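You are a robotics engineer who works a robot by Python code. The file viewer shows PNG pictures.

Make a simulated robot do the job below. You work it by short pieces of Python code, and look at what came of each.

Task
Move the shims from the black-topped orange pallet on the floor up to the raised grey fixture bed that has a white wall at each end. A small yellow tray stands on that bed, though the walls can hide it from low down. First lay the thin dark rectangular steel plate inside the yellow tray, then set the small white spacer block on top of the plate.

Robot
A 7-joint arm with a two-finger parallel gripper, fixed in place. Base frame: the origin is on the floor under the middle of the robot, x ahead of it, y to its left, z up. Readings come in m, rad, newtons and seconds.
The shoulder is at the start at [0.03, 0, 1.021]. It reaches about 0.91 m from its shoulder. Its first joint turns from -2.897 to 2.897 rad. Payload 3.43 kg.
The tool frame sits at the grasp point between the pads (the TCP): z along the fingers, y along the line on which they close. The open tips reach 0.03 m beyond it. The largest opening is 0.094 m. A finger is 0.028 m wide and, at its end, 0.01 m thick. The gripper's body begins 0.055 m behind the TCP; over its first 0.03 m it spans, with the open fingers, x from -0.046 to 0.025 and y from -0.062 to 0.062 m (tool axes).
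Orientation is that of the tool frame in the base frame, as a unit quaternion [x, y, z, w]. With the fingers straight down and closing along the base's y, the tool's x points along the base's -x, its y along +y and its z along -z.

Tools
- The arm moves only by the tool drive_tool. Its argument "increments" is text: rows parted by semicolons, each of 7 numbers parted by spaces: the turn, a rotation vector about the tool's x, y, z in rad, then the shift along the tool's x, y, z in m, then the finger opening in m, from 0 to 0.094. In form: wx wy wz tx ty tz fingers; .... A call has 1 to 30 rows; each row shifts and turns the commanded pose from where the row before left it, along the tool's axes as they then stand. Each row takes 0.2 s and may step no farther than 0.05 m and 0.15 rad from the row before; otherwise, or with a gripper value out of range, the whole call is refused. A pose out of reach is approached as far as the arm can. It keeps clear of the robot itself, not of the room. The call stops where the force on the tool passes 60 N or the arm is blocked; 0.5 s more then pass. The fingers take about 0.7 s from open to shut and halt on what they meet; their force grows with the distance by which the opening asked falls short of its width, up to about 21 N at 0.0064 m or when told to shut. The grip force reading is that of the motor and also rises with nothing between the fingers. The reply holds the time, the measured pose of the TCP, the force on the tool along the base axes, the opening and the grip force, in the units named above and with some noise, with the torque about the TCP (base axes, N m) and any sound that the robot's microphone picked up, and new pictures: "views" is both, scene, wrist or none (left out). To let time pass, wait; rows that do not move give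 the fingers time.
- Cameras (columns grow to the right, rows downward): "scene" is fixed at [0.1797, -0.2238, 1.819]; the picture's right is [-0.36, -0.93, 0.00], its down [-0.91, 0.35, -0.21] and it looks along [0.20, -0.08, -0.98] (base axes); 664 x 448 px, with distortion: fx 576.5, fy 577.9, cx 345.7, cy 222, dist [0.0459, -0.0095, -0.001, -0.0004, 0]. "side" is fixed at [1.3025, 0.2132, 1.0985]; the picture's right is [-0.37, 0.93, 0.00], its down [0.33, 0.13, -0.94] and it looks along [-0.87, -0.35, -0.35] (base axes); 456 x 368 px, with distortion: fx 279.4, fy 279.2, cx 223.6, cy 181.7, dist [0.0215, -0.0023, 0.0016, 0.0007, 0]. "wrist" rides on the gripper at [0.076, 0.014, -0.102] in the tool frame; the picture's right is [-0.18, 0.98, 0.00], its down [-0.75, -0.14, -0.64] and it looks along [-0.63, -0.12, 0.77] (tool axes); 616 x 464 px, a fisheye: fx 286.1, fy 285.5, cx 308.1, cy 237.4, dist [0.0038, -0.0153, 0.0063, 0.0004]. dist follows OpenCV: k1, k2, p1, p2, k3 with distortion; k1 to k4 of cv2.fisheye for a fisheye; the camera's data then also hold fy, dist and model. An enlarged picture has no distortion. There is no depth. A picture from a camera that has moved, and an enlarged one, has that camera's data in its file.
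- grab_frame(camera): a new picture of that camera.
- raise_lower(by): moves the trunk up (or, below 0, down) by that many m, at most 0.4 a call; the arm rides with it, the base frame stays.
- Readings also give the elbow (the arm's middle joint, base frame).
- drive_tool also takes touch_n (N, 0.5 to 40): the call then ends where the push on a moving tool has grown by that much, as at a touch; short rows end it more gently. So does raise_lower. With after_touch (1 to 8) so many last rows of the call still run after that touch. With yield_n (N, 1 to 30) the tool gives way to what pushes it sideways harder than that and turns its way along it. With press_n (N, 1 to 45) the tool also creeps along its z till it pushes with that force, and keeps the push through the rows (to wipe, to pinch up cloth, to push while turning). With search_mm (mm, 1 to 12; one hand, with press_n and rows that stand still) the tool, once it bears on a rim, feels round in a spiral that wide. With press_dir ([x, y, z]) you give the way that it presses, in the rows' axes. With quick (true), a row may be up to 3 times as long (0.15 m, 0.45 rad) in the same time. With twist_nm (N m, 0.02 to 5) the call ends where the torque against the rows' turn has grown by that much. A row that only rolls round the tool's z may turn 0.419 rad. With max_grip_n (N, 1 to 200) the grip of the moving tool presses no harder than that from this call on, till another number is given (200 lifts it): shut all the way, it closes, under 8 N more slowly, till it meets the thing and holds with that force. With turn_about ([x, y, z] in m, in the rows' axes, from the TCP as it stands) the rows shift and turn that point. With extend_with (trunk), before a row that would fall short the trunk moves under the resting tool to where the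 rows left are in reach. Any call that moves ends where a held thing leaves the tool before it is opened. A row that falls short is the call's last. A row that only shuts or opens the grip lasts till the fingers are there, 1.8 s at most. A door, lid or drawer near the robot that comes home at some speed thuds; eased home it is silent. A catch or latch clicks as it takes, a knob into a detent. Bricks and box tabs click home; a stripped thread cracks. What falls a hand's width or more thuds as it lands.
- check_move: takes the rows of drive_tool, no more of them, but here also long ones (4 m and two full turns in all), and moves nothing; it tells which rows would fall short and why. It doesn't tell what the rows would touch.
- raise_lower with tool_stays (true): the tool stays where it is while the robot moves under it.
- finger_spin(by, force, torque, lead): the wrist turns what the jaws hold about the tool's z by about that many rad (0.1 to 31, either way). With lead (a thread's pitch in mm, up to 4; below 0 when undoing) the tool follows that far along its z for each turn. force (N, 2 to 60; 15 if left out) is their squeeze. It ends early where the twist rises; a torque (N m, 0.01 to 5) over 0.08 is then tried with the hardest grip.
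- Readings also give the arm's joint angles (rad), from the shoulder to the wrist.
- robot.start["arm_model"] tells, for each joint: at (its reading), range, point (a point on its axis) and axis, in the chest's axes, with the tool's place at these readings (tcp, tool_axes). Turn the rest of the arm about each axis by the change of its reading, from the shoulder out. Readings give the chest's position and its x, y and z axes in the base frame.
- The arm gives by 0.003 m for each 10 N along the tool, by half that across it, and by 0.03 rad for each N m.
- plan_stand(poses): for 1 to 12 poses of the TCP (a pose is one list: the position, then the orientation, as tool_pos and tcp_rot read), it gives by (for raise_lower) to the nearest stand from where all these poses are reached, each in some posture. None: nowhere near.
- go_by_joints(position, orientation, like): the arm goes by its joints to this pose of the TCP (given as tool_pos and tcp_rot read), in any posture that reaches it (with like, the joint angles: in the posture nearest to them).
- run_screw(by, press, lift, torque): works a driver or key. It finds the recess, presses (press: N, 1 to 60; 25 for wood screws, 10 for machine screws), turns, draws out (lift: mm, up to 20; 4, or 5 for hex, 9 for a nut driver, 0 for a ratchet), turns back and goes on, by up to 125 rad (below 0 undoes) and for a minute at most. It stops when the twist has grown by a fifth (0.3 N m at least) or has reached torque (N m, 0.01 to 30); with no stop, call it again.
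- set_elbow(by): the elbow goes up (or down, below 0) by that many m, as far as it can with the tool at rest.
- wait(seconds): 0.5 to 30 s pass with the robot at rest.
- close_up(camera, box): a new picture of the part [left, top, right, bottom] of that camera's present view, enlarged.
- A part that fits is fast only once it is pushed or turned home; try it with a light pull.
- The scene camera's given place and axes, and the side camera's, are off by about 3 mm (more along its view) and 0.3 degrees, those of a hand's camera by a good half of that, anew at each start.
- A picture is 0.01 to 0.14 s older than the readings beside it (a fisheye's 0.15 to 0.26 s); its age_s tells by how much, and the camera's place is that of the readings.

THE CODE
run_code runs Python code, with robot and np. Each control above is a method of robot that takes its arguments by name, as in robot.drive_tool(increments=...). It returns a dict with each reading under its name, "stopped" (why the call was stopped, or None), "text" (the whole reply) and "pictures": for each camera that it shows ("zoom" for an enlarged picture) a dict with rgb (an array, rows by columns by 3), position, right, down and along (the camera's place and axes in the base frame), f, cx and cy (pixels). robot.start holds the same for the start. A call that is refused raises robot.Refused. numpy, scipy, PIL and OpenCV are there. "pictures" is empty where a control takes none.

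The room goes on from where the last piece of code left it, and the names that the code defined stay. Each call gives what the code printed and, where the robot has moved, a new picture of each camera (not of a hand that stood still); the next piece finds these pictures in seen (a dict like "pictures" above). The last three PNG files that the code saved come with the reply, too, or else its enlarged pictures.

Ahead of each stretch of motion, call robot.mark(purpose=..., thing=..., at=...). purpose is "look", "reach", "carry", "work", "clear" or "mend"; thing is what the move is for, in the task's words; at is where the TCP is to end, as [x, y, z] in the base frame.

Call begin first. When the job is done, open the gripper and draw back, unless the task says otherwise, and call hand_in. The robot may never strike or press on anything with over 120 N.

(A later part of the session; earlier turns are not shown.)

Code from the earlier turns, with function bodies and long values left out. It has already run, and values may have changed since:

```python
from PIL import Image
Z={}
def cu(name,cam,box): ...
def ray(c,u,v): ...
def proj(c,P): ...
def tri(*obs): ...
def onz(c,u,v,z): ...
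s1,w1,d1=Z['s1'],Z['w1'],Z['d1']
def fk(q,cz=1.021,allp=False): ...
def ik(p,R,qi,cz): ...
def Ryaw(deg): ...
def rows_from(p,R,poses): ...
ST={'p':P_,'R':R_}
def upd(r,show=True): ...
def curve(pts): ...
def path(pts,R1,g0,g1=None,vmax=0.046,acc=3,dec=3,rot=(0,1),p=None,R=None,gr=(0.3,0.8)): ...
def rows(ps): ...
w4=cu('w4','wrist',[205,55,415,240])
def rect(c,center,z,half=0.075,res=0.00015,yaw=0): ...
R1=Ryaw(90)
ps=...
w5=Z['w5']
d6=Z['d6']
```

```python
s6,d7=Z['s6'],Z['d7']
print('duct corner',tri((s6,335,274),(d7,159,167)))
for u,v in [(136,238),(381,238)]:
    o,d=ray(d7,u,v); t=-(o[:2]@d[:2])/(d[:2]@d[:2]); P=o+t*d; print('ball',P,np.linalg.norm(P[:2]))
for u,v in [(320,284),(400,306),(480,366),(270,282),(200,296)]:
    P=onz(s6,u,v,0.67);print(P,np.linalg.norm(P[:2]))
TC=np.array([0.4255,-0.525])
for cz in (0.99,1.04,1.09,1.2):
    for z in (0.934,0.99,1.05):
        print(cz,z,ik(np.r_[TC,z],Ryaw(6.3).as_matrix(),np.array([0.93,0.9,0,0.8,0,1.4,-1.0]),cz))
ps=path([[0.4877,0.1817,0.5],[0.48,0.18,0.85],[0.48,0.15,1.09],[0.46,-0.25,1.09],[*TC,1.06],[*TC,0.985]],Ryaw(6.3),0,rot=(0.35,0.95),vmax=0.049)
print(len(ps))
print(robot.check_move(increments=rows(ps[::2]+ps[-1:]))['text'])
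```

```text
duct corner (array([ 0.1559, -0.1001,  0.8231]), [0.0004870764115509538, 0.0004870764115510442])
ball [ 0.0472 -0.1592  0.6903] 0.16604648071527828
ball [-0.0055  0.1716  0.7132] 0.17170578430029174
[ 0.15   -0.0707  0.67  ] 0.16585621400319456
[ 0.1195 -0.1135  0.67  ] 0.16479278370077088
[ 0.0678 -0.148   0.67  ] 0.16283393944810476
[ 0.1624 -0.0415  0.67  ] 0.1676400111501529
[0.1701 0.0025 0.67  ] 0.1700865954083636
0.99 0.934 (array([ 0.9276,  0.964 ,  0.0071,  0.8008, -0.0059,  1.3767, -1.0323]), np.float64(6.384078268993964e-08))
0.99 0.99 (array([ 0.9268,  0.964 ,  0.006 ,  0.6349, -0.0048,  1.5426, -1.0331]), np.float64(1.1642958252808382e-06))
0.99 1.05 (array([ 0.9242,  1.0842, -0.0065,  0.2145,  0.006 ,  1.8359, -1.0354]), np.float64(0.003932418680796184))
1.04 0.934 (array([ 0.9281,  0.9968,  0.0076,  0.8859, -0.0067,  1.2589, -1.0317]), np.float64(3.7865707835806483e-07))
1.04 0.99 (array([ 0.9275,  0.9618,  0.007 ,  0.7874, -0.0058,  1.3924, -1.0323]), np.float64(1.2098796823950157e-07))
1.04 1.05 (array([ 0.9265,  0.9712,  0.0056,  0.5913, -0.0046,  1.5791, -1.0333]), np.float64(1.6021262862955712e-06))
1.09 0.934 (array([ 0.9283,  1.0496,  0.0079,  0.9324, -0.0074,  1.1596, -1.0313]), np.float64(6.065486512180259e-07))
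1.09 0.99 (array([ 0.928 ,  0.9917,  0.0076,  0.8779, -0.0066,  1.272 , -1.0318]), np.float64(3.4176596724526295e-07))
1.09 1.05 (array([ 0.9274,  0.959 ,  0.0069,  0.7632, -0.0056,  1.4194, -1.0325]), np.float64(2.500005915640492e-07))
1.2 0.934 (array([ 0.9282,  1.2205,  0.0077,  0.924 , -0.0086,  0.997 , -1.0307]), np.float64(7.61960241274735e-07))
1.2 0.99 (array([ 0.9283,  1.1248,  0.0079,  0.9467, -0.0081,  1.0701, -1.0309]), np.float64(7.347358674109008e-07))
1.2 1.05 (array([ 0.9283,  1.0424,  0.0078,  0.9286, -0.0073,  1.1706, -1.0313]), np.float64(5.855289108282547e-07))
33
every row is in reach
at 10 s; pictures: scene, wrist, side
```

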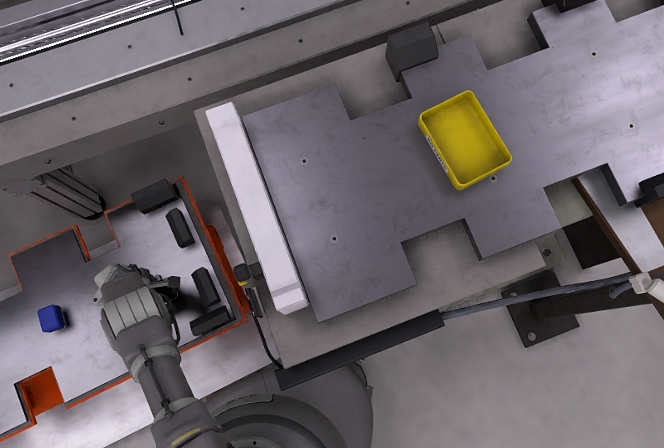

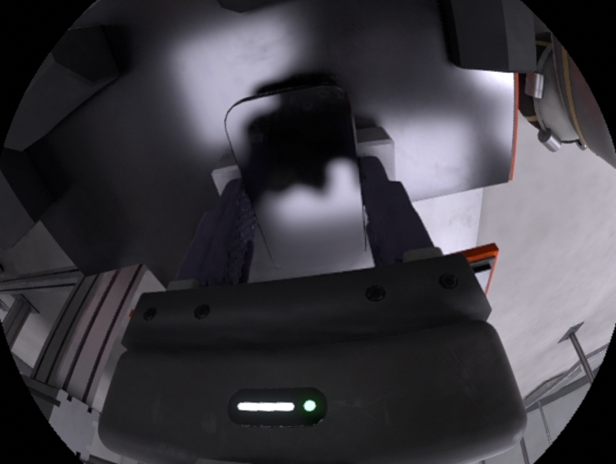

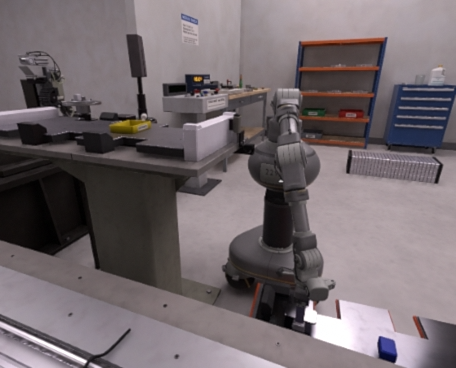

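```python
robot.mark(purpose='carry',thing='thin dark rectangular steel plate',at=[0.4255,-0.525,0.935])
ps=path([[0.4877,0.1817,0.50]],Ryaw(90),0,vmax=0.04,acc=4,dec=2)
print(len(ps))
upd(robot.drive_tool(increments=rows(ps)))
cu('w7','wrist',[180,70,440,290]);
cu('d8','side',[260,235,350,345]);
```

```text
8
clock: 12.3
tool_pos: [0.489, 0.1819, 0.4999]
tcp_rot: [0.708, -0.706, 0.002, 0.001]
wrist_force: [-0.1, 0.0, -4.2]
ft_torque: [0.04, -0.01, -0.01]
finger_gap: 0.06
grip_force: 20.7
joint angles: [-0.229, 1.41, 0.202, 1.47, -0.663, 0.332, -0.674]
elbow: [0.3835, 0.0924, 1.014]
joints allow a turn about the tool's z of: [5.061, -2.618]
trunk travel left (down, up): [-0.001, 0.589]
chest position: [0.0005, 0.0003, 0.9901]
chest axes: [[1.0, 0.0, -0.0005], [0.0, 1.0, -0.0002], [0.0005, 0.0002, 1.0]]
w7 1.91 times; it has an f, cx and cy of its own {'position': array([0.4744, 0.1061, 0.6022]), 'right': array([-0.9826,  0.1854,  0.0013]), 'down': array([0.1432, 0.7547, 0.6403]), 'along': array([ 0.1177,  0.6294, -0.7681]), 'f': 547.6, 'cx': 302.4, 'cy': 452.0, 'age_s': 0.21, 'rgb': (616, 616, 3)}
d8 3.42 times; it has an f, cx and cy of its own {'position': array([1.3025, 0.2132, 1.0985]), 'right': array([-0.3691,  0.9294,  0.    ]), 'down': array([ 0.3291,  0.1307, -0.9352]), 'along': array([-0.8692, -0.3452, -0.3541]), 'f': 956.6, 'cx': -48.7, 'cy': -181.4, 'age_s': 0.098, 'rgb': (373, 456, 3)}
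at 12 s; pictures: scene, wrist, side, w7.png, d8.png
```

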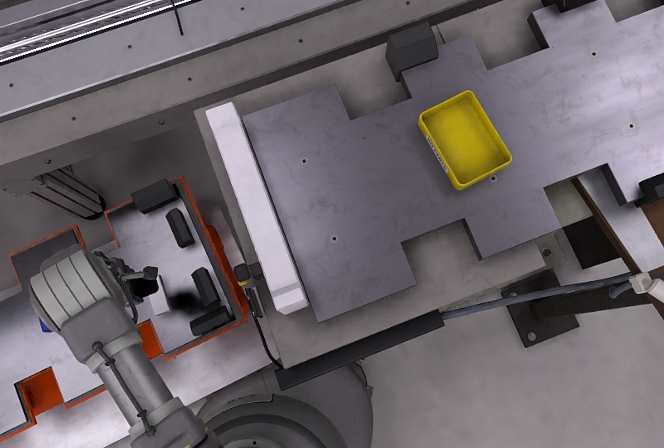

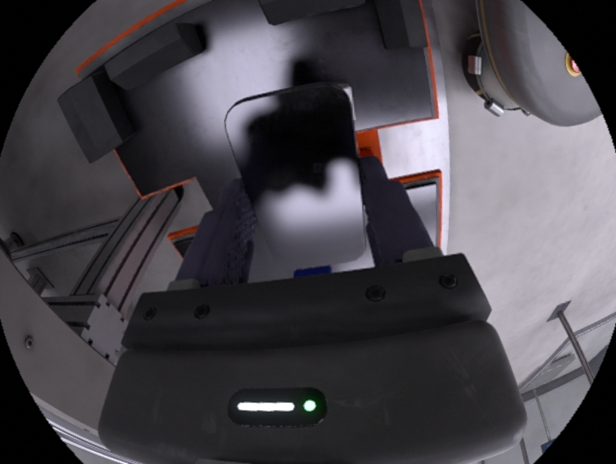

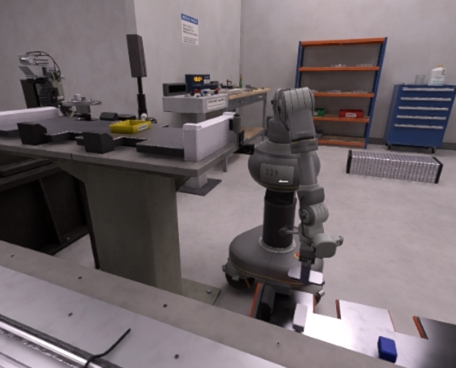

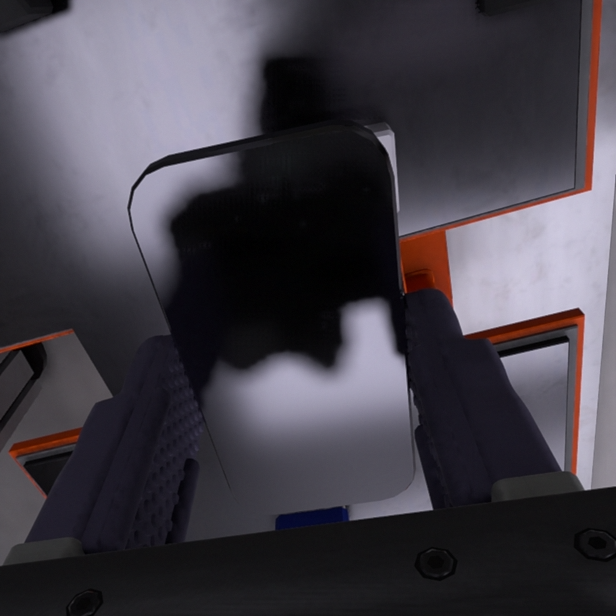

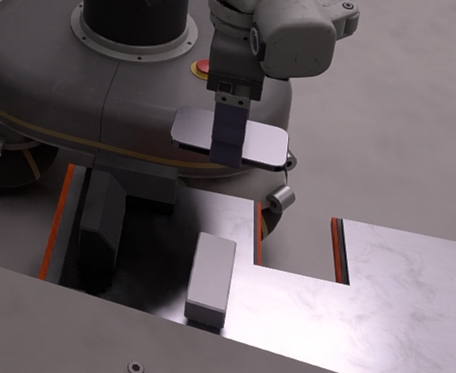

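```python
TC=np.array([0.426,-0.527])
BOX={'wall':([0.26,-0.195,0.86],[0.605,-0.145,0.975]),'sensor':([0.31,-0.145,0.8],[0.37,-0.09,0.975]),'table':([0.15,-1.3,0.78],[0.665,-0.095,0.865]),'bed':([0.24,-1.2,0.86],[0.61,-0.19,0.90]),'clamp':([0.58,-0.56,0.86],[0.66,-0.46,0.95]),'tray':([0.345,-0.59,0.9],[0.505,-0.465,0.933])}
def clr(P):
    P=np.atleast_2d(P)
    return min((np.linalg.norm(np.maximum(0,np.maximum(np.array(a)-P,P-np.array(b))),axis=1).min(),k) for k,(a,b) in BOX.items())
HP=np.array([[x,y,0.031] for x in (-.055,0,.055) for y in (-.04,0,.04)]+[[0.11,y,-0.085] for y in (-0.02,0.05)]+[[x,y,-0.055] for x in(-.09,.03) for y in (-.065,.065)])
def sim(ps):
    q=np.array(ST['r']['joint angles'])
    for p,R,g in ps:
        q,e=ik(p,R.as_matrix(),q,0.99);pts=fk(q,0.99,True)[2]
        L=np.concatenate([np.linspace(pts[i],pts[i+1],8) for i in range(1,6)])
        a=clr(p+R.apply(HP));b=clr(L)
        print(p.round(3),q.round(2),'%.4f'%e,'hand %.3f %s'%a,'arm axis %.3f %s'%b)
ps=path([[0.489,0.18,0.75],[0.49,0.13,1.09],[0.47,-0.25,1.09],[0.43,-0.50,1.04],[*TC,0.985]],Ryaw(6.3),0,rot=(0.3,0.95),vmax=0.047,acc=3,dec=4)
print(len(ps));sim(ps)
print(robot.check_move(increments=rows(ps[:30]))['text'])
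```

```text
30
[0.489 0.182 0.509] [-0.23  1.39  0.2   1.49 -0.66  0.34 -0.67] 0.0000 hand 0.250 table arm axis 0.160 sensor
[0.489 0.182 0.53 ] [-0.22  1.33  0.21  1.54 -0.66  0.35 -0.67] 0.0000 hand 0.234 table arm axis 0.163 sensor
[0.489 0.181 0.564] [-0.2   1.25  0.23  1.6  -0.65  0.37 -0.68] 0.0000 hand 0.211 table arm axis 0.169 sensor
[0.489 0.18  0.611] [-0.18  1.13  0.26  1.68 -0.63  0.41 -0.69] 0.0000 hand 0.185 table arm axis 0.179 sensor
[0.489 0.178 0.657] [-0.14  1.03  0.3   1.74 -0.61  0.47 -0.71] 0.0000 hand 0.168 table arm axis 0.190 sensor
[0.489 0.176 0.704] [-0.1   0.92  0.35  1.78 -0.58  0.54 -0.74] 0.0000 hand 0.161 table arm axis 0.197 table
[0.489 0.173 0.75 ] [-0.06  0.83  0.41  1.81 -0.53  0.62 -0.78] 0.0000 hand 0.158 table arm axis 0.198 table
[0.489 0.169 0.797] [-0.01  0.74  0.46  1.82 -0.49  0.7  -0.83] 0.0000 hand 0.155 table arm axis 0.198 table
[0.489 0.165 0.843] [ 0.03  0.65  0.51  1.81 -0.43  0.79 -0.88] 0.0000 hand 0.161 sensor arm axis 0.198 table
[0.489 0.159 0.889] [ 0.07  0.57  0.54  1.79 -0.37  0.89 -0.91] 0.0000 hand 0.156 sensor arm axis 0.198 table
[0.49  0.152 0.936] [ 0.1   0.49  0.56  1.75 -0.31  0.99 -0.91] 0.0000 hand 0.157 sensor arm axis 0.198 table
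[0.489 0.139 0.98 ] [ 0.14  0.42  0.57  1.7  -0.26  1.09 -0.91] 0.0000 hand 0.165 sensor arm axis 0.198 table
[0.489 0.116 1.02 ] [ 0.18  0.36  0.56  1.66 -0.21  1.18 -0.92] 0.0000 hand 0.175 sensor arm axis 0.198 table
[0.487 0.082 1.052] [ 0.24  0.31  0.53  1.63 -0.17  1.25 -0.93] 0.0000 hand 0.153 sensor arm axis 0.198 table
[0.485 0.041 1.074] [ 0.31  0.27  0.5   1.61 -0.14  1.3  -0.95] 0.0000 hand 0.131 sensor arm axis 0.198 table
[ 0.483 -0.004  1.086] [ 0.38  0.25  0.46  1.59 -0.11  1.33 -0.96] 0.0000 hand 0.109 wall arm axis 0.198 table
[ 0.481 -0.05   1.09 ] [ 0.44  0.24  0.41  1.58 -0.1   1.34 -0.97] 0.0000 hand 0.088 wall arm axis 0.198 table
[ 0.478 -0.097  1.09 ] [ 0.5   0.25  0.36  1.56 -0.09  1.34 -0.98] 0.0000 hand 0.084 wall arm axis 0.198 table
[ 0.475 -0.143  1.089] [ 0.56  0.28  0.32  1.53 -0.09  1.35 -0.97] 0.0000 hand 0.083 wall arm axis 0.198 table
[ 0.471 -0.19   1.087] [ 0.61  0.31  0.27  1.48 -0.09  1.36 -0.97] 0.0000 hand 0.081 wall arm axis 0.198 table
[ 0.467 -0.236  1.084] [ 0.66  0.36  0.23  1.42 -0.08  1.37 -0.96] 0.0000 hand 0.077 wall arm axis 0.198 table
[ 0.462 -0.282  1.079] [ 0.71  0.41  0.2   1.35 -0.08  1.39 -0.95] 0.0000 hand 0.078 wall arm axis 0.198 table
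[ 0.457 -0.328  1.073] [ 0.76  0.48  0.16  1.26 -0.08  1.41 -0.95] 0.0000 hand 0.102 wall arm axis 0.198 table
[ 0.45  -0.373  1.065] [ 0.8   0.56  0.13  1.15 -0.07  1.43 -0.94] 0.0000 hand 0.108 tray arm axis 0.198 table
[ 0.443 -0.418  1.055] [ 0.85  0.65  0.11  1.03 -0.07  1.47 -0.95] 0.0000 hand 0.091 tray arm axis 0.198 table
[ 0.436 -0.462  1.039] [ 0.89  0.76  0.09  0.88 -0.06  1.51 -0.95] 0.0000 hand 0.075 tray arm axis 0.198 table
[ 0.431 -0.493  1.022] [ 0.92  0.85  0.08  0.75 -0.06  1.54 -0.97] 0.0000 hand 0.058 tray arm axis 0.191 wall
[ 0.428 -0.514  1.004] [ 0.94  0.92  0.08  0.67 -0.07  1.55 -1.  ] 0.0000 hand 0.040 tray arm axis 0.180 wall
[ 0.426 -0.524  0.991] [ 0.95  0.96  0.08  0.64 -0.07  1.54 -1.01] 0.0000 hand 0.027 tray arm axis 0.174 wall
[ 0.426 -0.527  0.985] [ 0.95  0.97  0.08  0.63 -0.07  1.54 -1.01] 0.0000 hand 0.021 tray arm axis 0.172 wall
every row is in reach
at 12 s; pictures: scene, wrist, side
```

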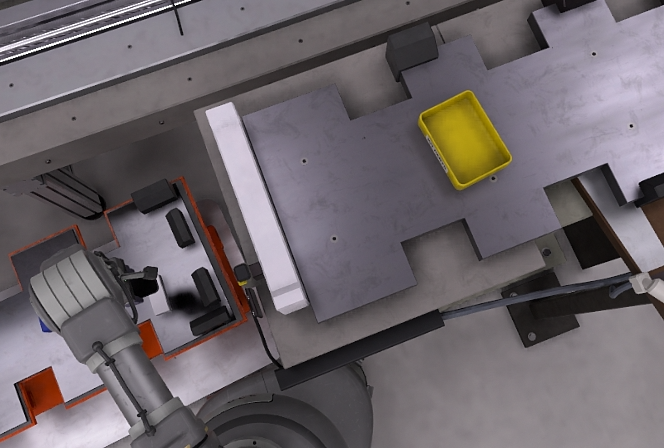

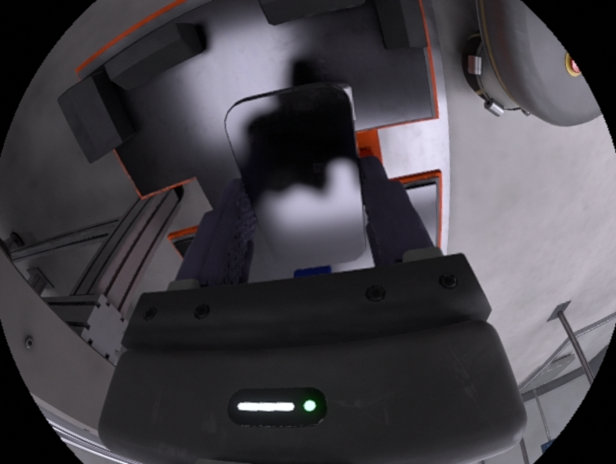

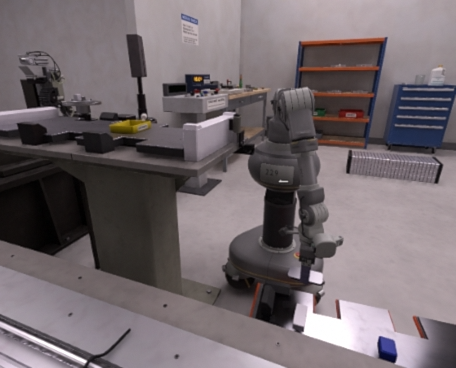

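```python
upd(robot.drive_tool(increments=rows(ps)))
w8=cu('w8','wrist',[170,30,450,290]);
d9=cu('d9','side',[90,85,175,150]);
Image.fromarray((255*(w8['rgb']/255.)**0.7).astype('uint8')).resize((1232,1232),Image.LANCZOS).save('w8b.png')
Image.fromarray(rect(w8,TC,0.931,half=0.1,res=0.0002,yaw=6.3)).save('r.png')
```

```text
clock: 19.5
tool_pos: [0.4233, -0.5256, 0.9855]
tcp_rot: [-0.053, 0.999, 0.0, 0.0]
wrist_force: [-0.1, -0.2, -4.2]
ft_torque: [0.0, -0.01, 0.0]
finger_gap: 0.06
grip_force: 21.0
joint angles: [0.953, 0.955, 0.075, 0.672, -0.063, 1.517, -1.012]
elbow: [0.2156, -0.2555, 1.1711]
joints allow a turn about the tool's z of: [4.189, -2.094]
trunk travel left (down, up): [-0.001, 0.589]
chest position: [0.0003, -0.0006, 0.9916]
chest axes: [[1.0, 0.0, -0.0005], [0.0, 1.0, 0.0005], [0.0005, -0.0005, 1.0]]
w8 1.60 times; it has an f, cx and cy of its own {'position': array([ 0.3455, -0.5192,  1.0872]), 'right': array([ 0.0786,  0.9969, -0.0006]), 'down': array([ 0.7651, -0.0599,  0.6411]), 'along': array([ 0.639 , -0.0509, -0.7675]), 'f': 456.9, 'cx': 302.6, 'cy': 490.7, 'age_s': 0.228, 'rgb': (616, 616, 3)}
d9 5.40 times; it has an f, cx and cy of its own {'position': array([1.3025, 0.2132, 1.0985]), 'right': array([-0.3691,  0.9294,  0.    ]), 'down': array([ 0.3291,  0.1307, -0.9352]), 'along': array([-0.8692, -0.3452, -0.3541]), 'f': 1507.4, 'cx': 717.9, 'cy': 532.2, 'age_s': 0.083, 'rgb': (373, 456, 3)}
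at 20 s; pictures: scene, wrist, side, d9.png, w8b.png, r.png
```

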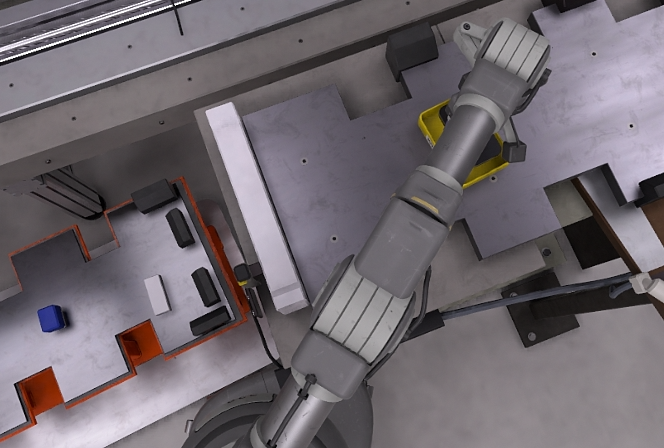

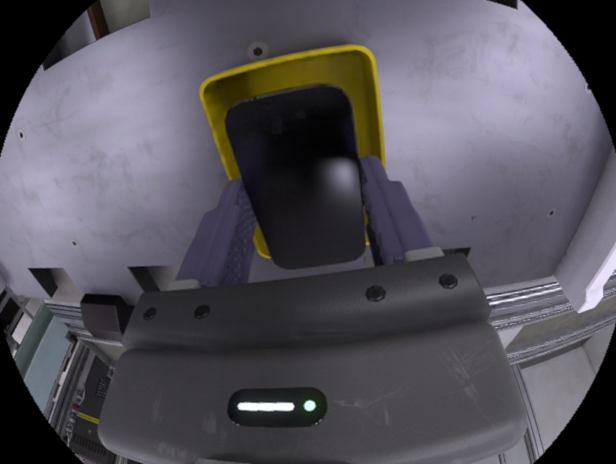

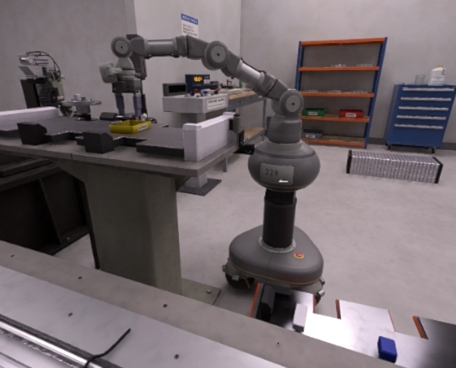

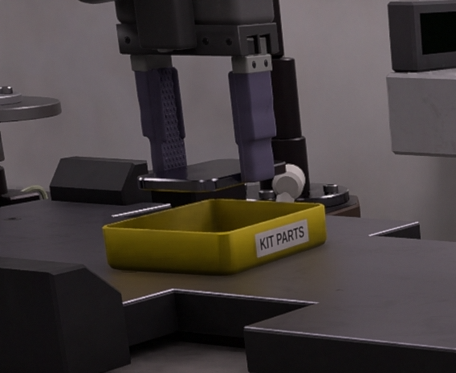

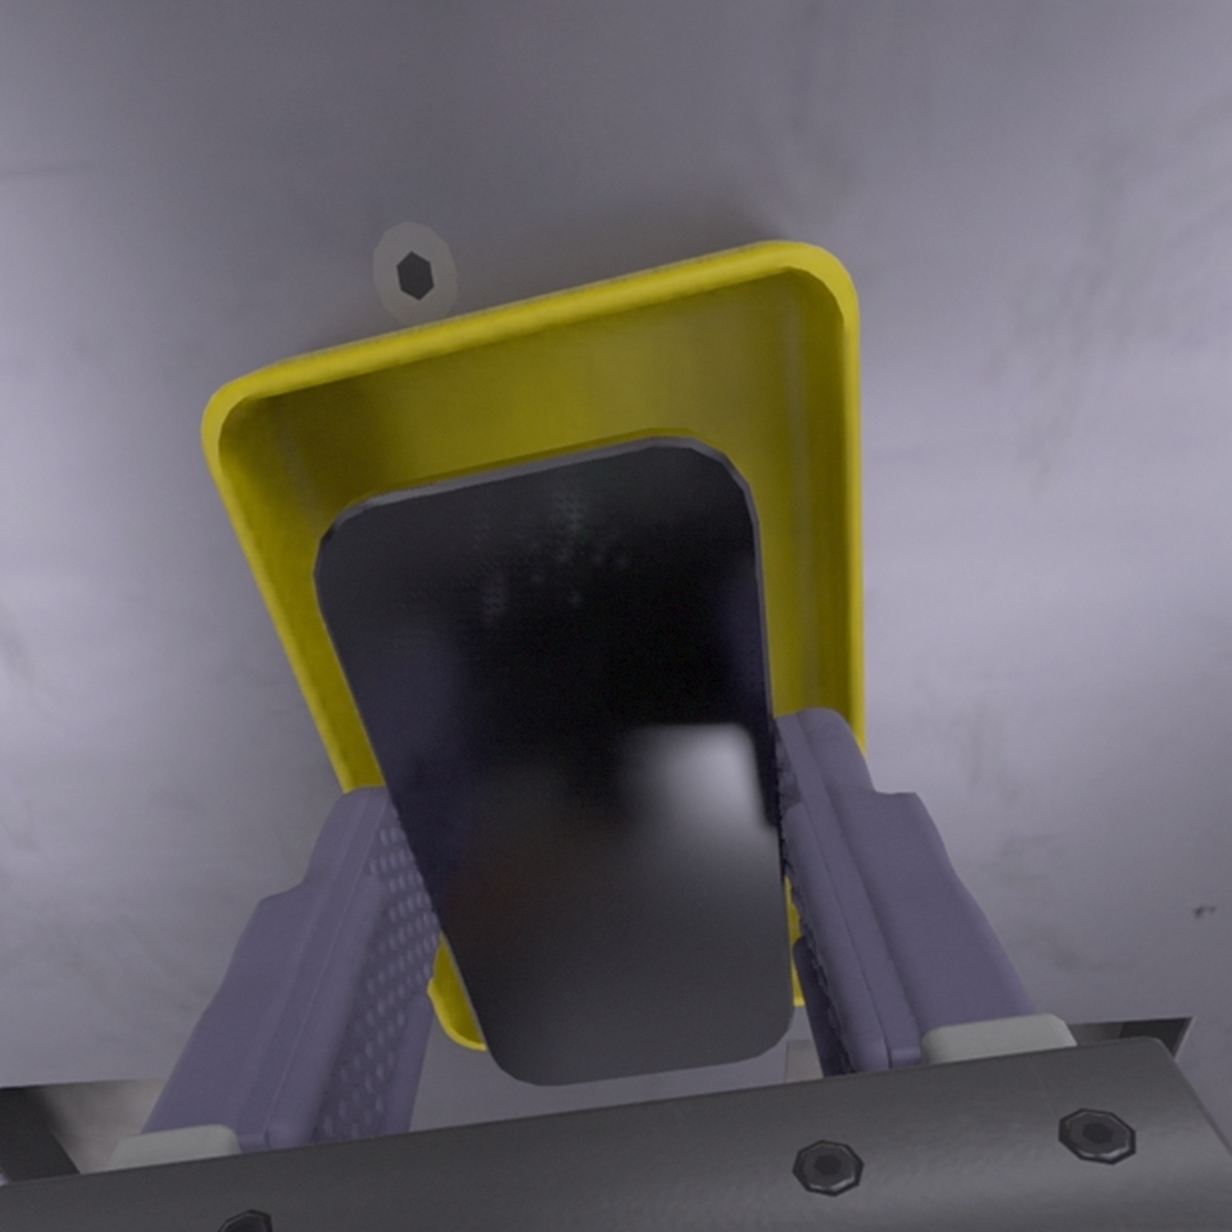

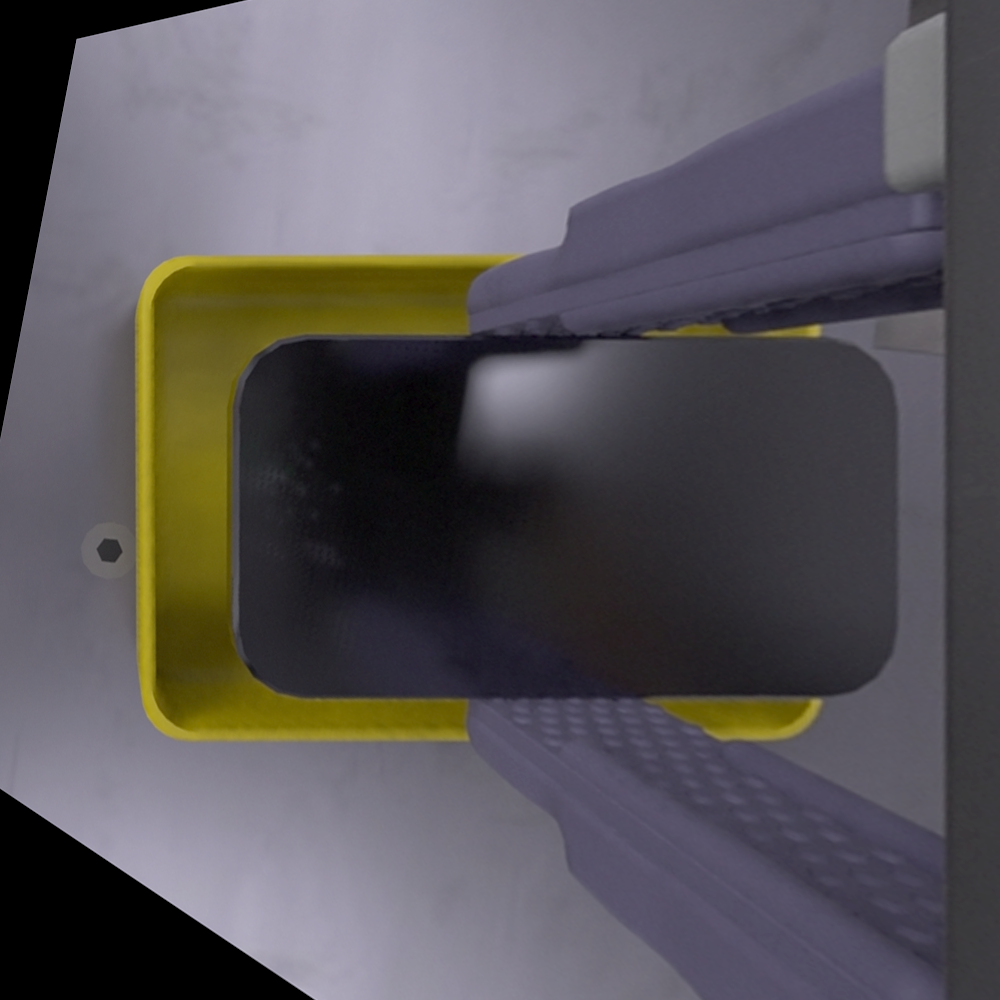

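```python
XY=ST['p'][:2]+[0.0019,-0.0003]; R1=ST['R']
robot.mark(purpose='carry',thing='thin dark rectangular steel plate',at=[*XY,0.933])
ps=[(np.r_[(ST['p'][:2]+XY)/2,0.977],R1,0)]+[(np.r_[XY,z],R1,0) for z in np.r_[0.968,0.955,0.944,0.940,0.9375,np.arange(0.936,0.9255,-0.001)]]
upd(robot.drive_tool(increments=rows(ps),touch_n=3))
w9=cu('w9','wrist',[150,40,470,300]);
d10=cu('d10','side',[95,95,165,145]);
```

```text
clock: 23.0
tool_pos: [0.4249, -0.5261, 0.9352]
tcp_rot: [-0.053, 0.999, 0.0, 0.001]
wrist_force: [-0.2, 0.1, -3.0]
ft_torque: [0.01, -0.05, 0.02]
finger_gap: 0.06
grip_force: 20.8
joint angles: [0.955, 0.963, 0.073, 0.803, -0.061, 1.377, -1.009]
elbow: [0.2177, -0.2606, 1.1701]
joints allow a turn about the tool's z of: [4.363, -2.094]
trunk travel left (down, up): [-0.001, 0.589]
chest position: [0.0003, -0.0005, 0.9916]
chest axes: [[1.0, 0.0, -0.0004], [0.0, 1.0, 0.0004], [0.0004, -0.0004, 1.0]]
stopped in row 11: the force on the tool changed by as much as was asked; the commanded pose now lies on the row's line, as far along as the tool got
w9 1.38 times; it has an f, cx and cy of its own {'position': array([ 0.3451, -0.5194,  1.037 ]), 'right': array([ 0.0791,  0.9969, -0.0012]), 'down': array([ 0.7649, -0.0599,  0.6412]), 'along': array([ 0.6392, -0.0516, -0.7673]), 'f': 394.9, 'cx': 303.0, 'cy': 449.5, 'age_s': 0.212, 'rgb': (616, 616, 3)}
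d10 6.55 times; it has an f, cx and cy of its own {'position': array([1.3025, 0.2132, 1.0985]), 'right': array([-0.3691,  0.9294,  0.    ]), 'down': array([ 0.3291,  0.1307, -0.9352]), 'along': array([-0.8692, -0.3452, -0.3541]), 'f': 1831.0, 'cx': 839.6, 'cy': 590.5, 'age_s': 0.099, 'rgb': (373, 456, 3)}
at 23 s; pictures: scene, wrist, side, w9.png, d10.png
```

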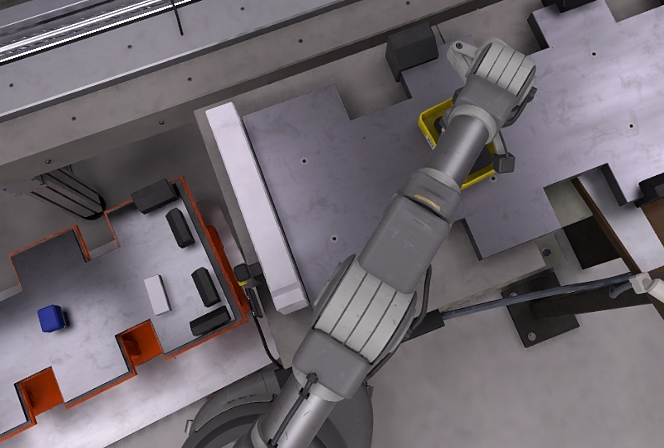

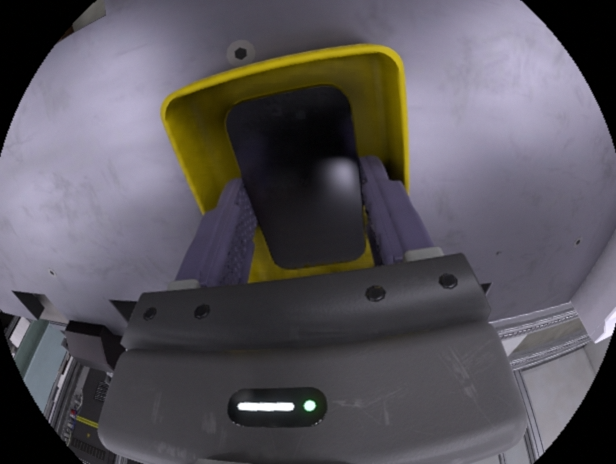

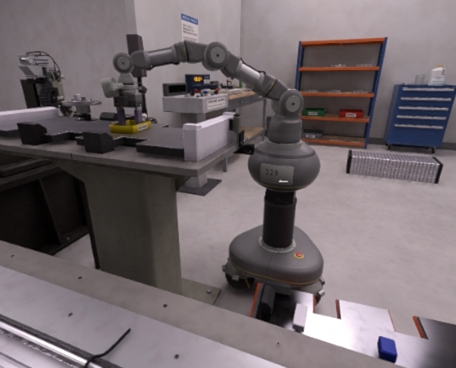

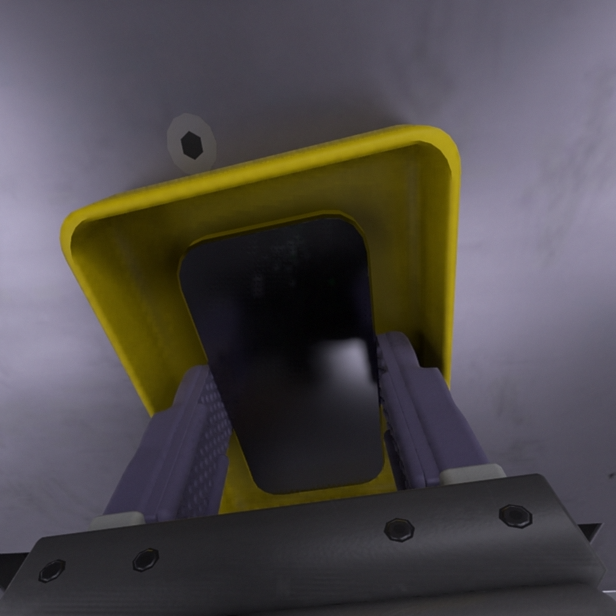

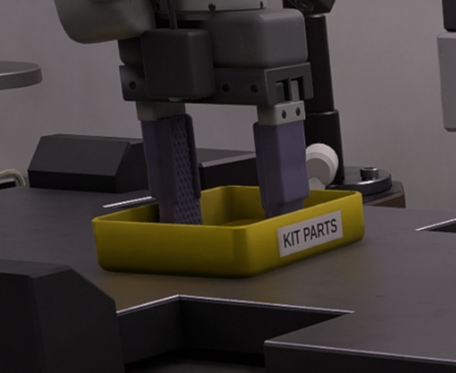

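```python
PL=ST['p'].copy(); RL=ST['R']
robot.mark(purpose='clear',thing='thin dark rectangular steel plate',at=[0.436,-0.46,1.045])
ps=[(PL,RL,0.066)]+path([PL+[0,0,0.045],PL+[0,0.005,0.085],[0.436,-0.46,1.045]],RL,0.066,vmax=0.028,acc=3,dec=1)
print(np.array([p[0] for p in ps]),robot.check_move(increments=rows(ps))['text'])
if 'every row' in robot.check_move(increments=rows(ps))['text']:
    upd(robot.drive_tool(increments=rows(ps)))
    w10=cu('w10','wrist',[80,0,380,260]);
```

```text
[[ 0.4249 -0.5261  0.9352]
 [ 0.4249 -0.5261  0.94  ]
 [ 0.4249 -0.526   0.9516]
 [ 0.4249 -0.5256  0.97  ]
 [ 0.4249 -0.5242  0.9952]
 [ 0.4266 -0.5127  1.0166]
 [ 0.4302 -0.4919  1.0303]
 [ 0.4343 -0.4695  1.041 ]
 [ 0.436  -0.46    1.045 ]] every row is in reach
clock: 25.8
tool_pos: [0.434, -0.4603, 1.0448]
tcp_rot: [-0.053, 0.999, 0.0, 0.001]
wrist_force: [0.5, 0.2, 0.5]
ft_torque: [0.0, -0.02, 0.03]
finger_gap: 0.066
grip_force: 0.1
joint angles: [0.881, 0.747, 0.077, 0.883, -0.054, 1.511, -0.929]
elbow: [0.2078, -0.2099, 1.2318]
joints allow a turn about the tool's z of: [4.189, -2.269]
trunk travel left (down, up): [-0.001, 0.589]
chest position: [-0.0, -0.0002, 0.9917]
chest axes: [[1.0, 0.0, -0.0001], [0.0, 1.0, 0.0001], [0.0001, -0.0001, 1.0]]
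w10 0.87 times; it has an f, cx and cy of its own {'position': array([ 0.3574, -0.4533,  1.1472]), 'right': array([ 0.0793,  0.9969, -0.0034]), 'down': array([ 0.7643, -0.0587,  0.6422]), 'along': array([ 0.6399, -0.0535, -0.7666]), 'f': 247.6, 'cx': 530.7, 'cy': 530.7, 'age_s': 0.208, 'rgb': (616, 616, 3)}
at 26 s; pictures: scene, wrist, side, w10.png
```

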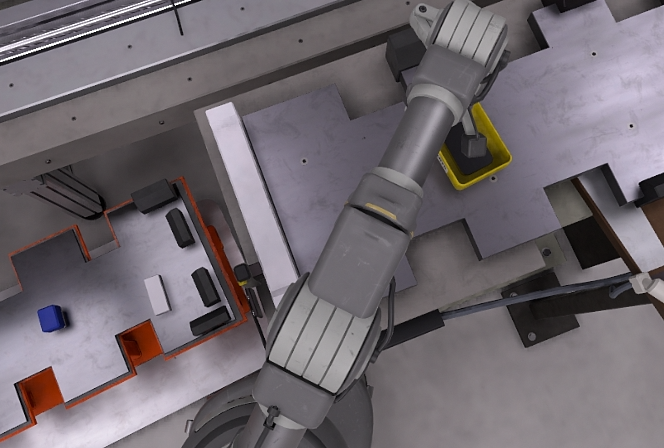

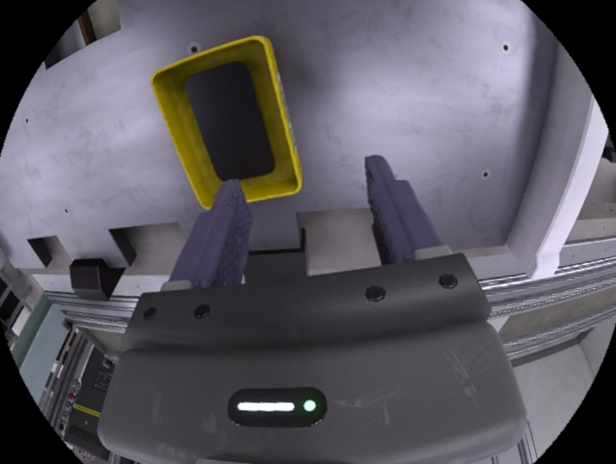

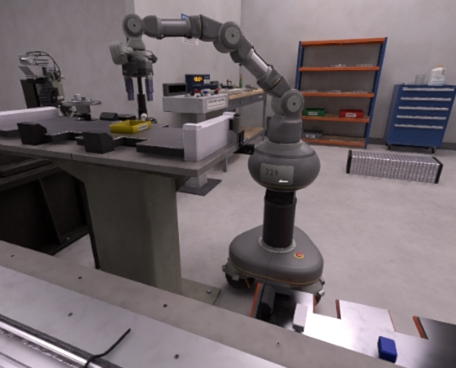

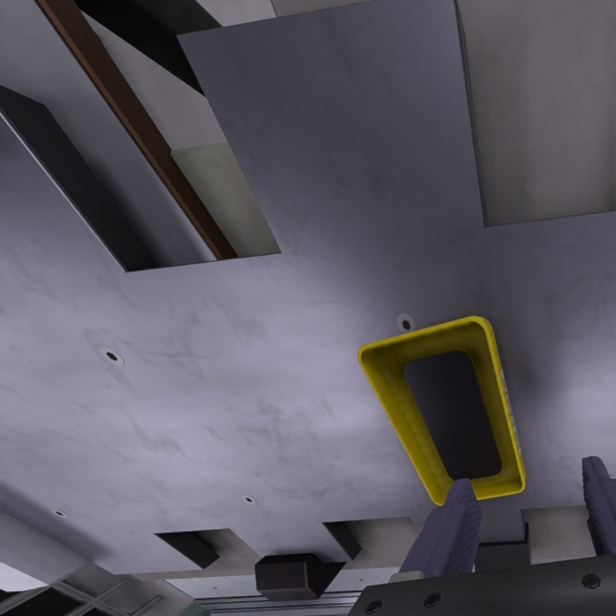

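```python
s7=cu('s7','scene',[115,260,200,325]);
Image.fromarray(np.hstack([rect(s1,[0.487,0.187],0.3035,res=0.00025),rect(s7,[0.487,0.187],0.3035,res=0.00025)])).save('r.png')
BC=np.array([0.487,0.1805])
ps=path([[0.47,-0.25,1.09],[0.49,0.13,1.09],[*BC,0.75],[*BC,0.37]],Ryaw(0.2),0.066,rot=(0.1,0.8),vmax=0.048,acc=1,dec=3)
print(len(ps));sim(ps)
print(robot.check_move(increments=rows(ps[:30]))['text'])
print(robot.check_move(increments=rows(ps[1:30]+[(np.r_[BC,0.313],Ryaw(0.2),0.066)]))['text'])
```

```text
s7 6.91 times; it has an f, cx and cy of its own {'position': array([ 0.1797, -0.2238,  1.819 ]), 'right': array([-0.3552, -0.9348,  0.    ]), 'down': array([-0.9129,  0.3469, -0.215 ]), 'along': array([ 0.201 , -0.0764, -0.9766]), 'f': 3985.6, 'cx': 1624.9, 'cy': -260.8, 'age_s': 0.103, 'rgb': (447, 664, 3)}
29
[ 0.437 -0.442  1.049] [ 0.87  0.7   0.08  0.96 -0.05  1.48 -0.9 ] 0.0000 hand 0.085 tray arm axis 0.198 table
[ 0.444 -0.396  1.058] [ 0.81  0.6   0.09  1.11 -0.05  1.43 -0.84] 0.0000 hand 0.096 tray arm axis 0.198 table
[ 0.451 -0.35   1.066] [ 0.76  0.51  0.1   1.23 -0.05  1.4  -0.76] 0.0000 hand 0.123 tray arm axis 0.198 table
[ 0.458 -0.304  1.073] [ 0.7   0.44  0.12  1.33 -0.05  1.38 -0.68] 0.0000 hand 0.092 wall arm axis 0.198 table
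[ 0.463 -0.257  1.078] [ 0.64  0.37  0.14  1.41 -0.05  1.36 -0.6 ] 0.0000 hand 0.075 wall arm axis 0.198 table
[ 0.468 -0.211  1.083] [ 0.57  0.32  0.17  1.47 -0.05  1.35 -0.5 ] 0.0000 hand 0.077 wall arm axis 0.198 table
[ 0.473 -0.164  1.087] [ 0.51  0.28  0.19  1.52 -0.05  1.35 -0.4 ] 0.0000 hand 0.081 wall arm axis 0.198 table
[ 0.476 -0.117  1.089] [ 0.44  0.25  0.23  1.55 -0.06  1.34 -0.29] 0.0000 hand 0.083 wall arm axis 0.198 table
[ 0.479 -0.07   1.09 ] [ 0.37  0.24  0.26  1.58 -0.06  1.34 -0.18] 0.0000 hand 0.089 wall arm axis 0.198 table
[ 0.482 -0.023  1.088] [ 0.29  0.23  0.29  1.59 -0.07  1.33 -0.06] 0.0000 hand 0.104 sensor arm axis 0.198 table
[0.484 0.023 1.08 ] [ 0.22  0.24  0.33  1.6  -0.08  1.31  0.06] 0.0000 hand 0.119 sensor arm axis 0.198 table
[0.486 0.067 1.062] [ 0.14  0.27  0.35  1.62 -0.1   1.27  0.17] 0.0000 hand 0.142 sensor arm axis 0.198 table
[0.488 0.104 1.034] [ 0.07  0.32  0.37  1.65 -0.12  1.2   0.27] 0.0000 hand 0.167 sensor arm axis 0.198 table
[0.489 0.132 0.996] [ 0.01  0.37  0.37  1.69 -0.15  1.11  0.36] 0.0000 hand 0.191 sensor arm axis 0.198 table
[0.489 0.149 0.952] [-0.04  0.43  0.36  1.74 -0.18  1.    0.42] 0.0000 hand 0.198 sensor arm axis 0.198 table
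[0.488 0.157 0.905] [-0.07  0.5   0.34  1.78 -0.21  0.89  0.47] 0.0000 hand 0.203 sensor arm axis 0.198 table
[0.488 0.163 0.859] [-0.1   0.58  0.31  1.81 -0.24  0.79  0.51] 0.0000 hand 0.198 table arm axis 0.198 table
[0.488 0.167 0.812] [-0.14  0.67  0.28  1.82 -0.27  0.69  0.55] 0.0000 hand 0.197 table arm axis 0.198 table
[0.488 0.171 0.765] [-0.17  0.76  0.24  1.82 -0.3   0.59  0.59] 0.0000 hand 0.200 table arm axis 0.198 table
[0.487 0.173 0.718] [-0.21  0.86  0.2   1.8  -0.32  0.51  0.61] 0.0000 hand 0.203 table arm axis 0.198 table
[0.487 0.175 0.671] [-0.24  0.97  0.17  1.76 -0.34  0.44  0.64] 0.0000 hand 0.212 table arm axis 0.198 table
[0.487 0.177 0.623] [-0.26  1.08  0.14  1.71 -0.35  0.37  0.65] 0.0000 hand 0.230 table arm axis 0.197 table
[0.487 0.178 0.576] [-0.28  1.2   0.12  1.64 -0.36  0.33  0.66] 0.0000 hand 0.256 table arm axis 0.187 sensor
[0.487 0.179 0.529] [-0.29  1.32  0.11  1.55 -0.36  0.3   0.66] 0.0000 hand 0.286 table arm axis 0.179 sensor
[0.487 0.18  0.482] [-0.3   1.44  0.1   1.43 -0.36  0.28  0.66] 0.0000 hand 0.321 table arm axis 0.174 sensor
[0.487 0.18  0.435] [-0.3   1.57  0.1   1.3  -0.37  0.29  0.65] 0.0000 hand 0.358 table arm axis 0.172 sensor
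[0.487 0.18  0.401] [-0.3   1.68  0.11  1.18 -0.37  0.31  0.64] 0.0000 hand 0.387 table arm axis 0.171 table
[0.487 0.18  0.379] [-0.3   1.74  0.12  1.09 -0.37  0.33  0.63] 0.0000 hand 0.405 table arm axis 0.166 table
[0.487 0.18  0.37 ] [-0.3   1.77  0.12  1.05 -0.37  0.34  0.62] 0.0000 hand 0.413 table arm axis 0.164 table
every row is in reach
every row is in reach
at 26 s; pictures: scene, wrist, side, s7.png, r.png
```

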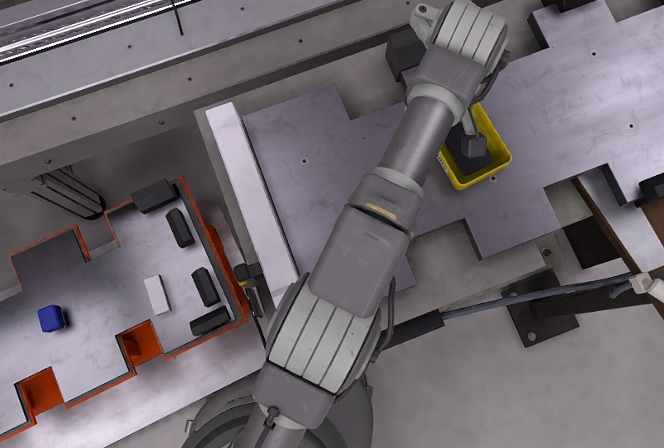

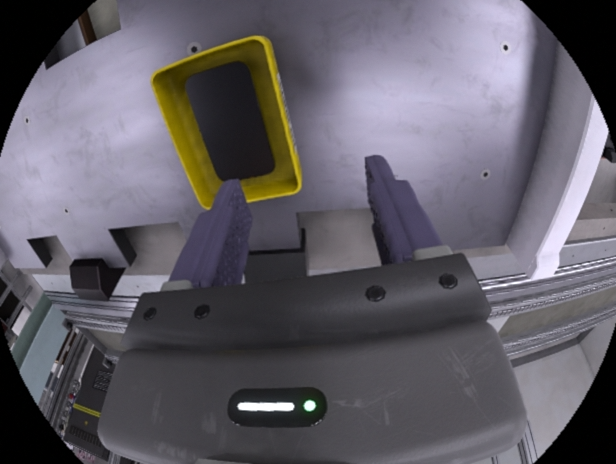

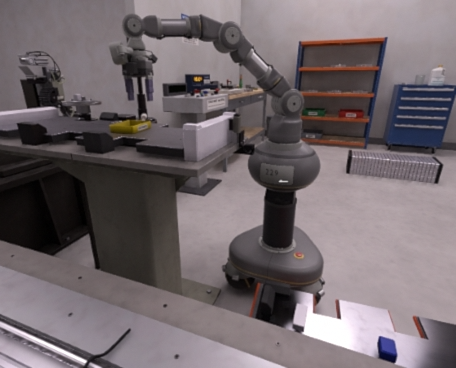

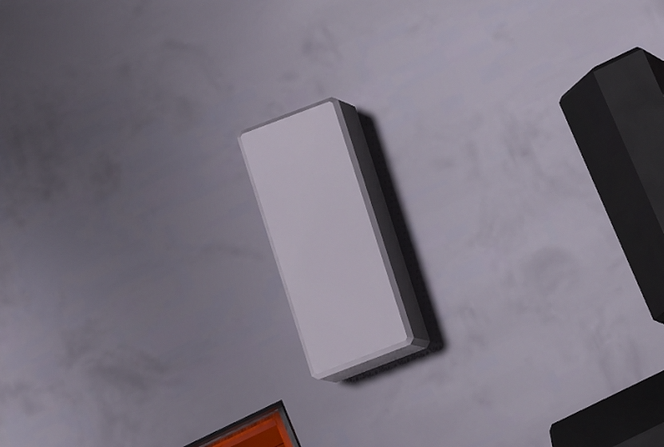

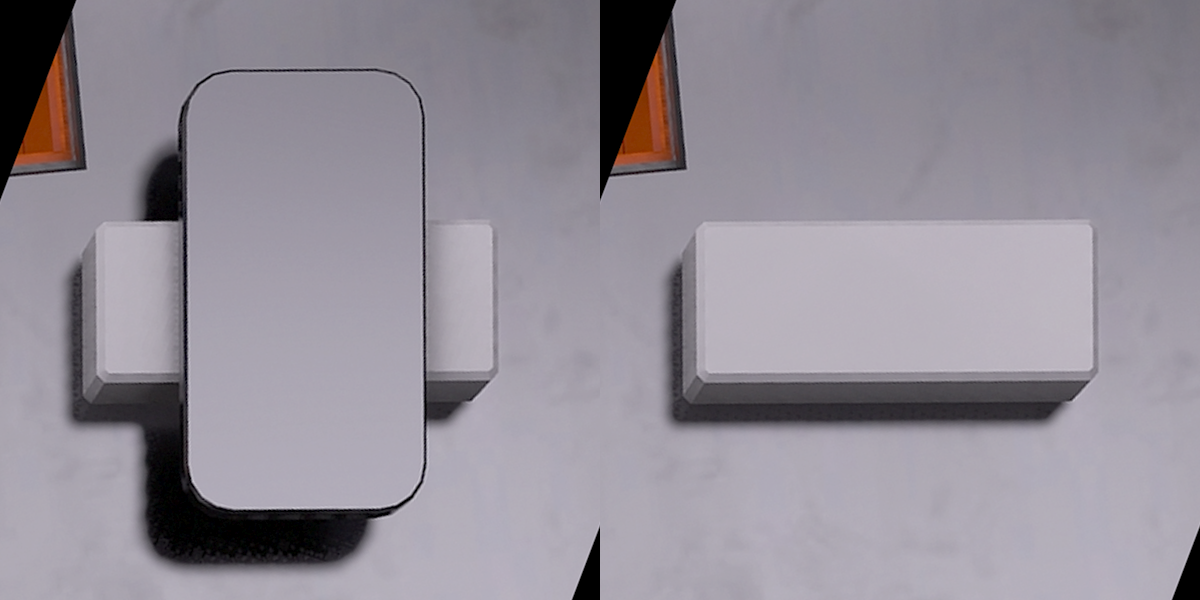

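```python
ST['p']=np.array([0.4352,-0.4601,1.045])
ps=path([[0.47,-0.25,1.09],[0.49,0.13,1.09],[*BC,0.75],[*BC,0.316]],Ryaw(0.2),0.066,rot=(0.1,0.8),vmax=0.049,acc=1,dec=3)
print(len(ps),robot.check_move(increments=rows(ps))['text'])
robot.mark(purpose='reach',thing='small white spacer block',at=[*BC,0.316])
upd(robot.drive_tool(increments=rows(ps)))
w11=cu('w11','wrist',[180,70,440,290]);
d11=cu('d11','side',[270,290,335,350]);
Image.fromarray(rect(w11,ST['p'][:2],0.3035)).save('r.png')
```

```text
30 every row is in reach
clock: 32.9
tool_pos: [0.4861, 0.1814, 0.3171]
tcp_rot: [-0.002, 1.0, 0.0, -0.001]
wrist_force: [0.1, 0.4, -0.6]
ft_torque: [-0.02, 0.03, 0.0]
finger_gap: 0.066
grip_force: 0.2
joint angles: [-0.293, 1.984, 0.175, 0.745, -0.386, 0.438, 0.571]
elbow: [0.3315, 0.0985, 0.8116]
joints allow a turn about the tool's z of: [2.967, -3.84]
trunk travel left (down, up): [-0.001, 0.589]
chest position: [0.0, -0.0005, 0.992]
chest axes: [[1.0, 0.0, -0.0003], [0.0, 1.0, -0.0001], [0.0003, 0.0001, 1.0]]
w11 1.91 times; it has an f, cx and cy of its own {'position': array([0.4093, 0.1951, 0.419 ]), 'right': array([ 0.1797,  0.9838, -0.0017]), 'down': array([ 0.7558, -0.137 ,  0.6403]), 'along': array([ 0.6297, -0.1163, -0.7682]), 'f': 547.6, 'cx': 302.4, 'cy': 452.0, 'age_s': 0.226, 'rgb': (616, 616, 3)}
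d11 6.28 times; it has an f, cx and cy of its own {'position': array([1.3025, 0.2132, 1.0985]), 'right': array([-0.3691,  0.9294,  0.    ]), 'down': array([ 0.3291,  0.1307, -0.9352]), 'along': array([-0.8692, -0.3452, -0.3541]), 'f': 1756.0, 'cx': -263.3, 'cy': -674.7, 'age_s': 0.08, 'rgb': (373, 456, 3)}
at 33 s; pictures: scene, wrist, side, w11.png, d11.png, r.png
```

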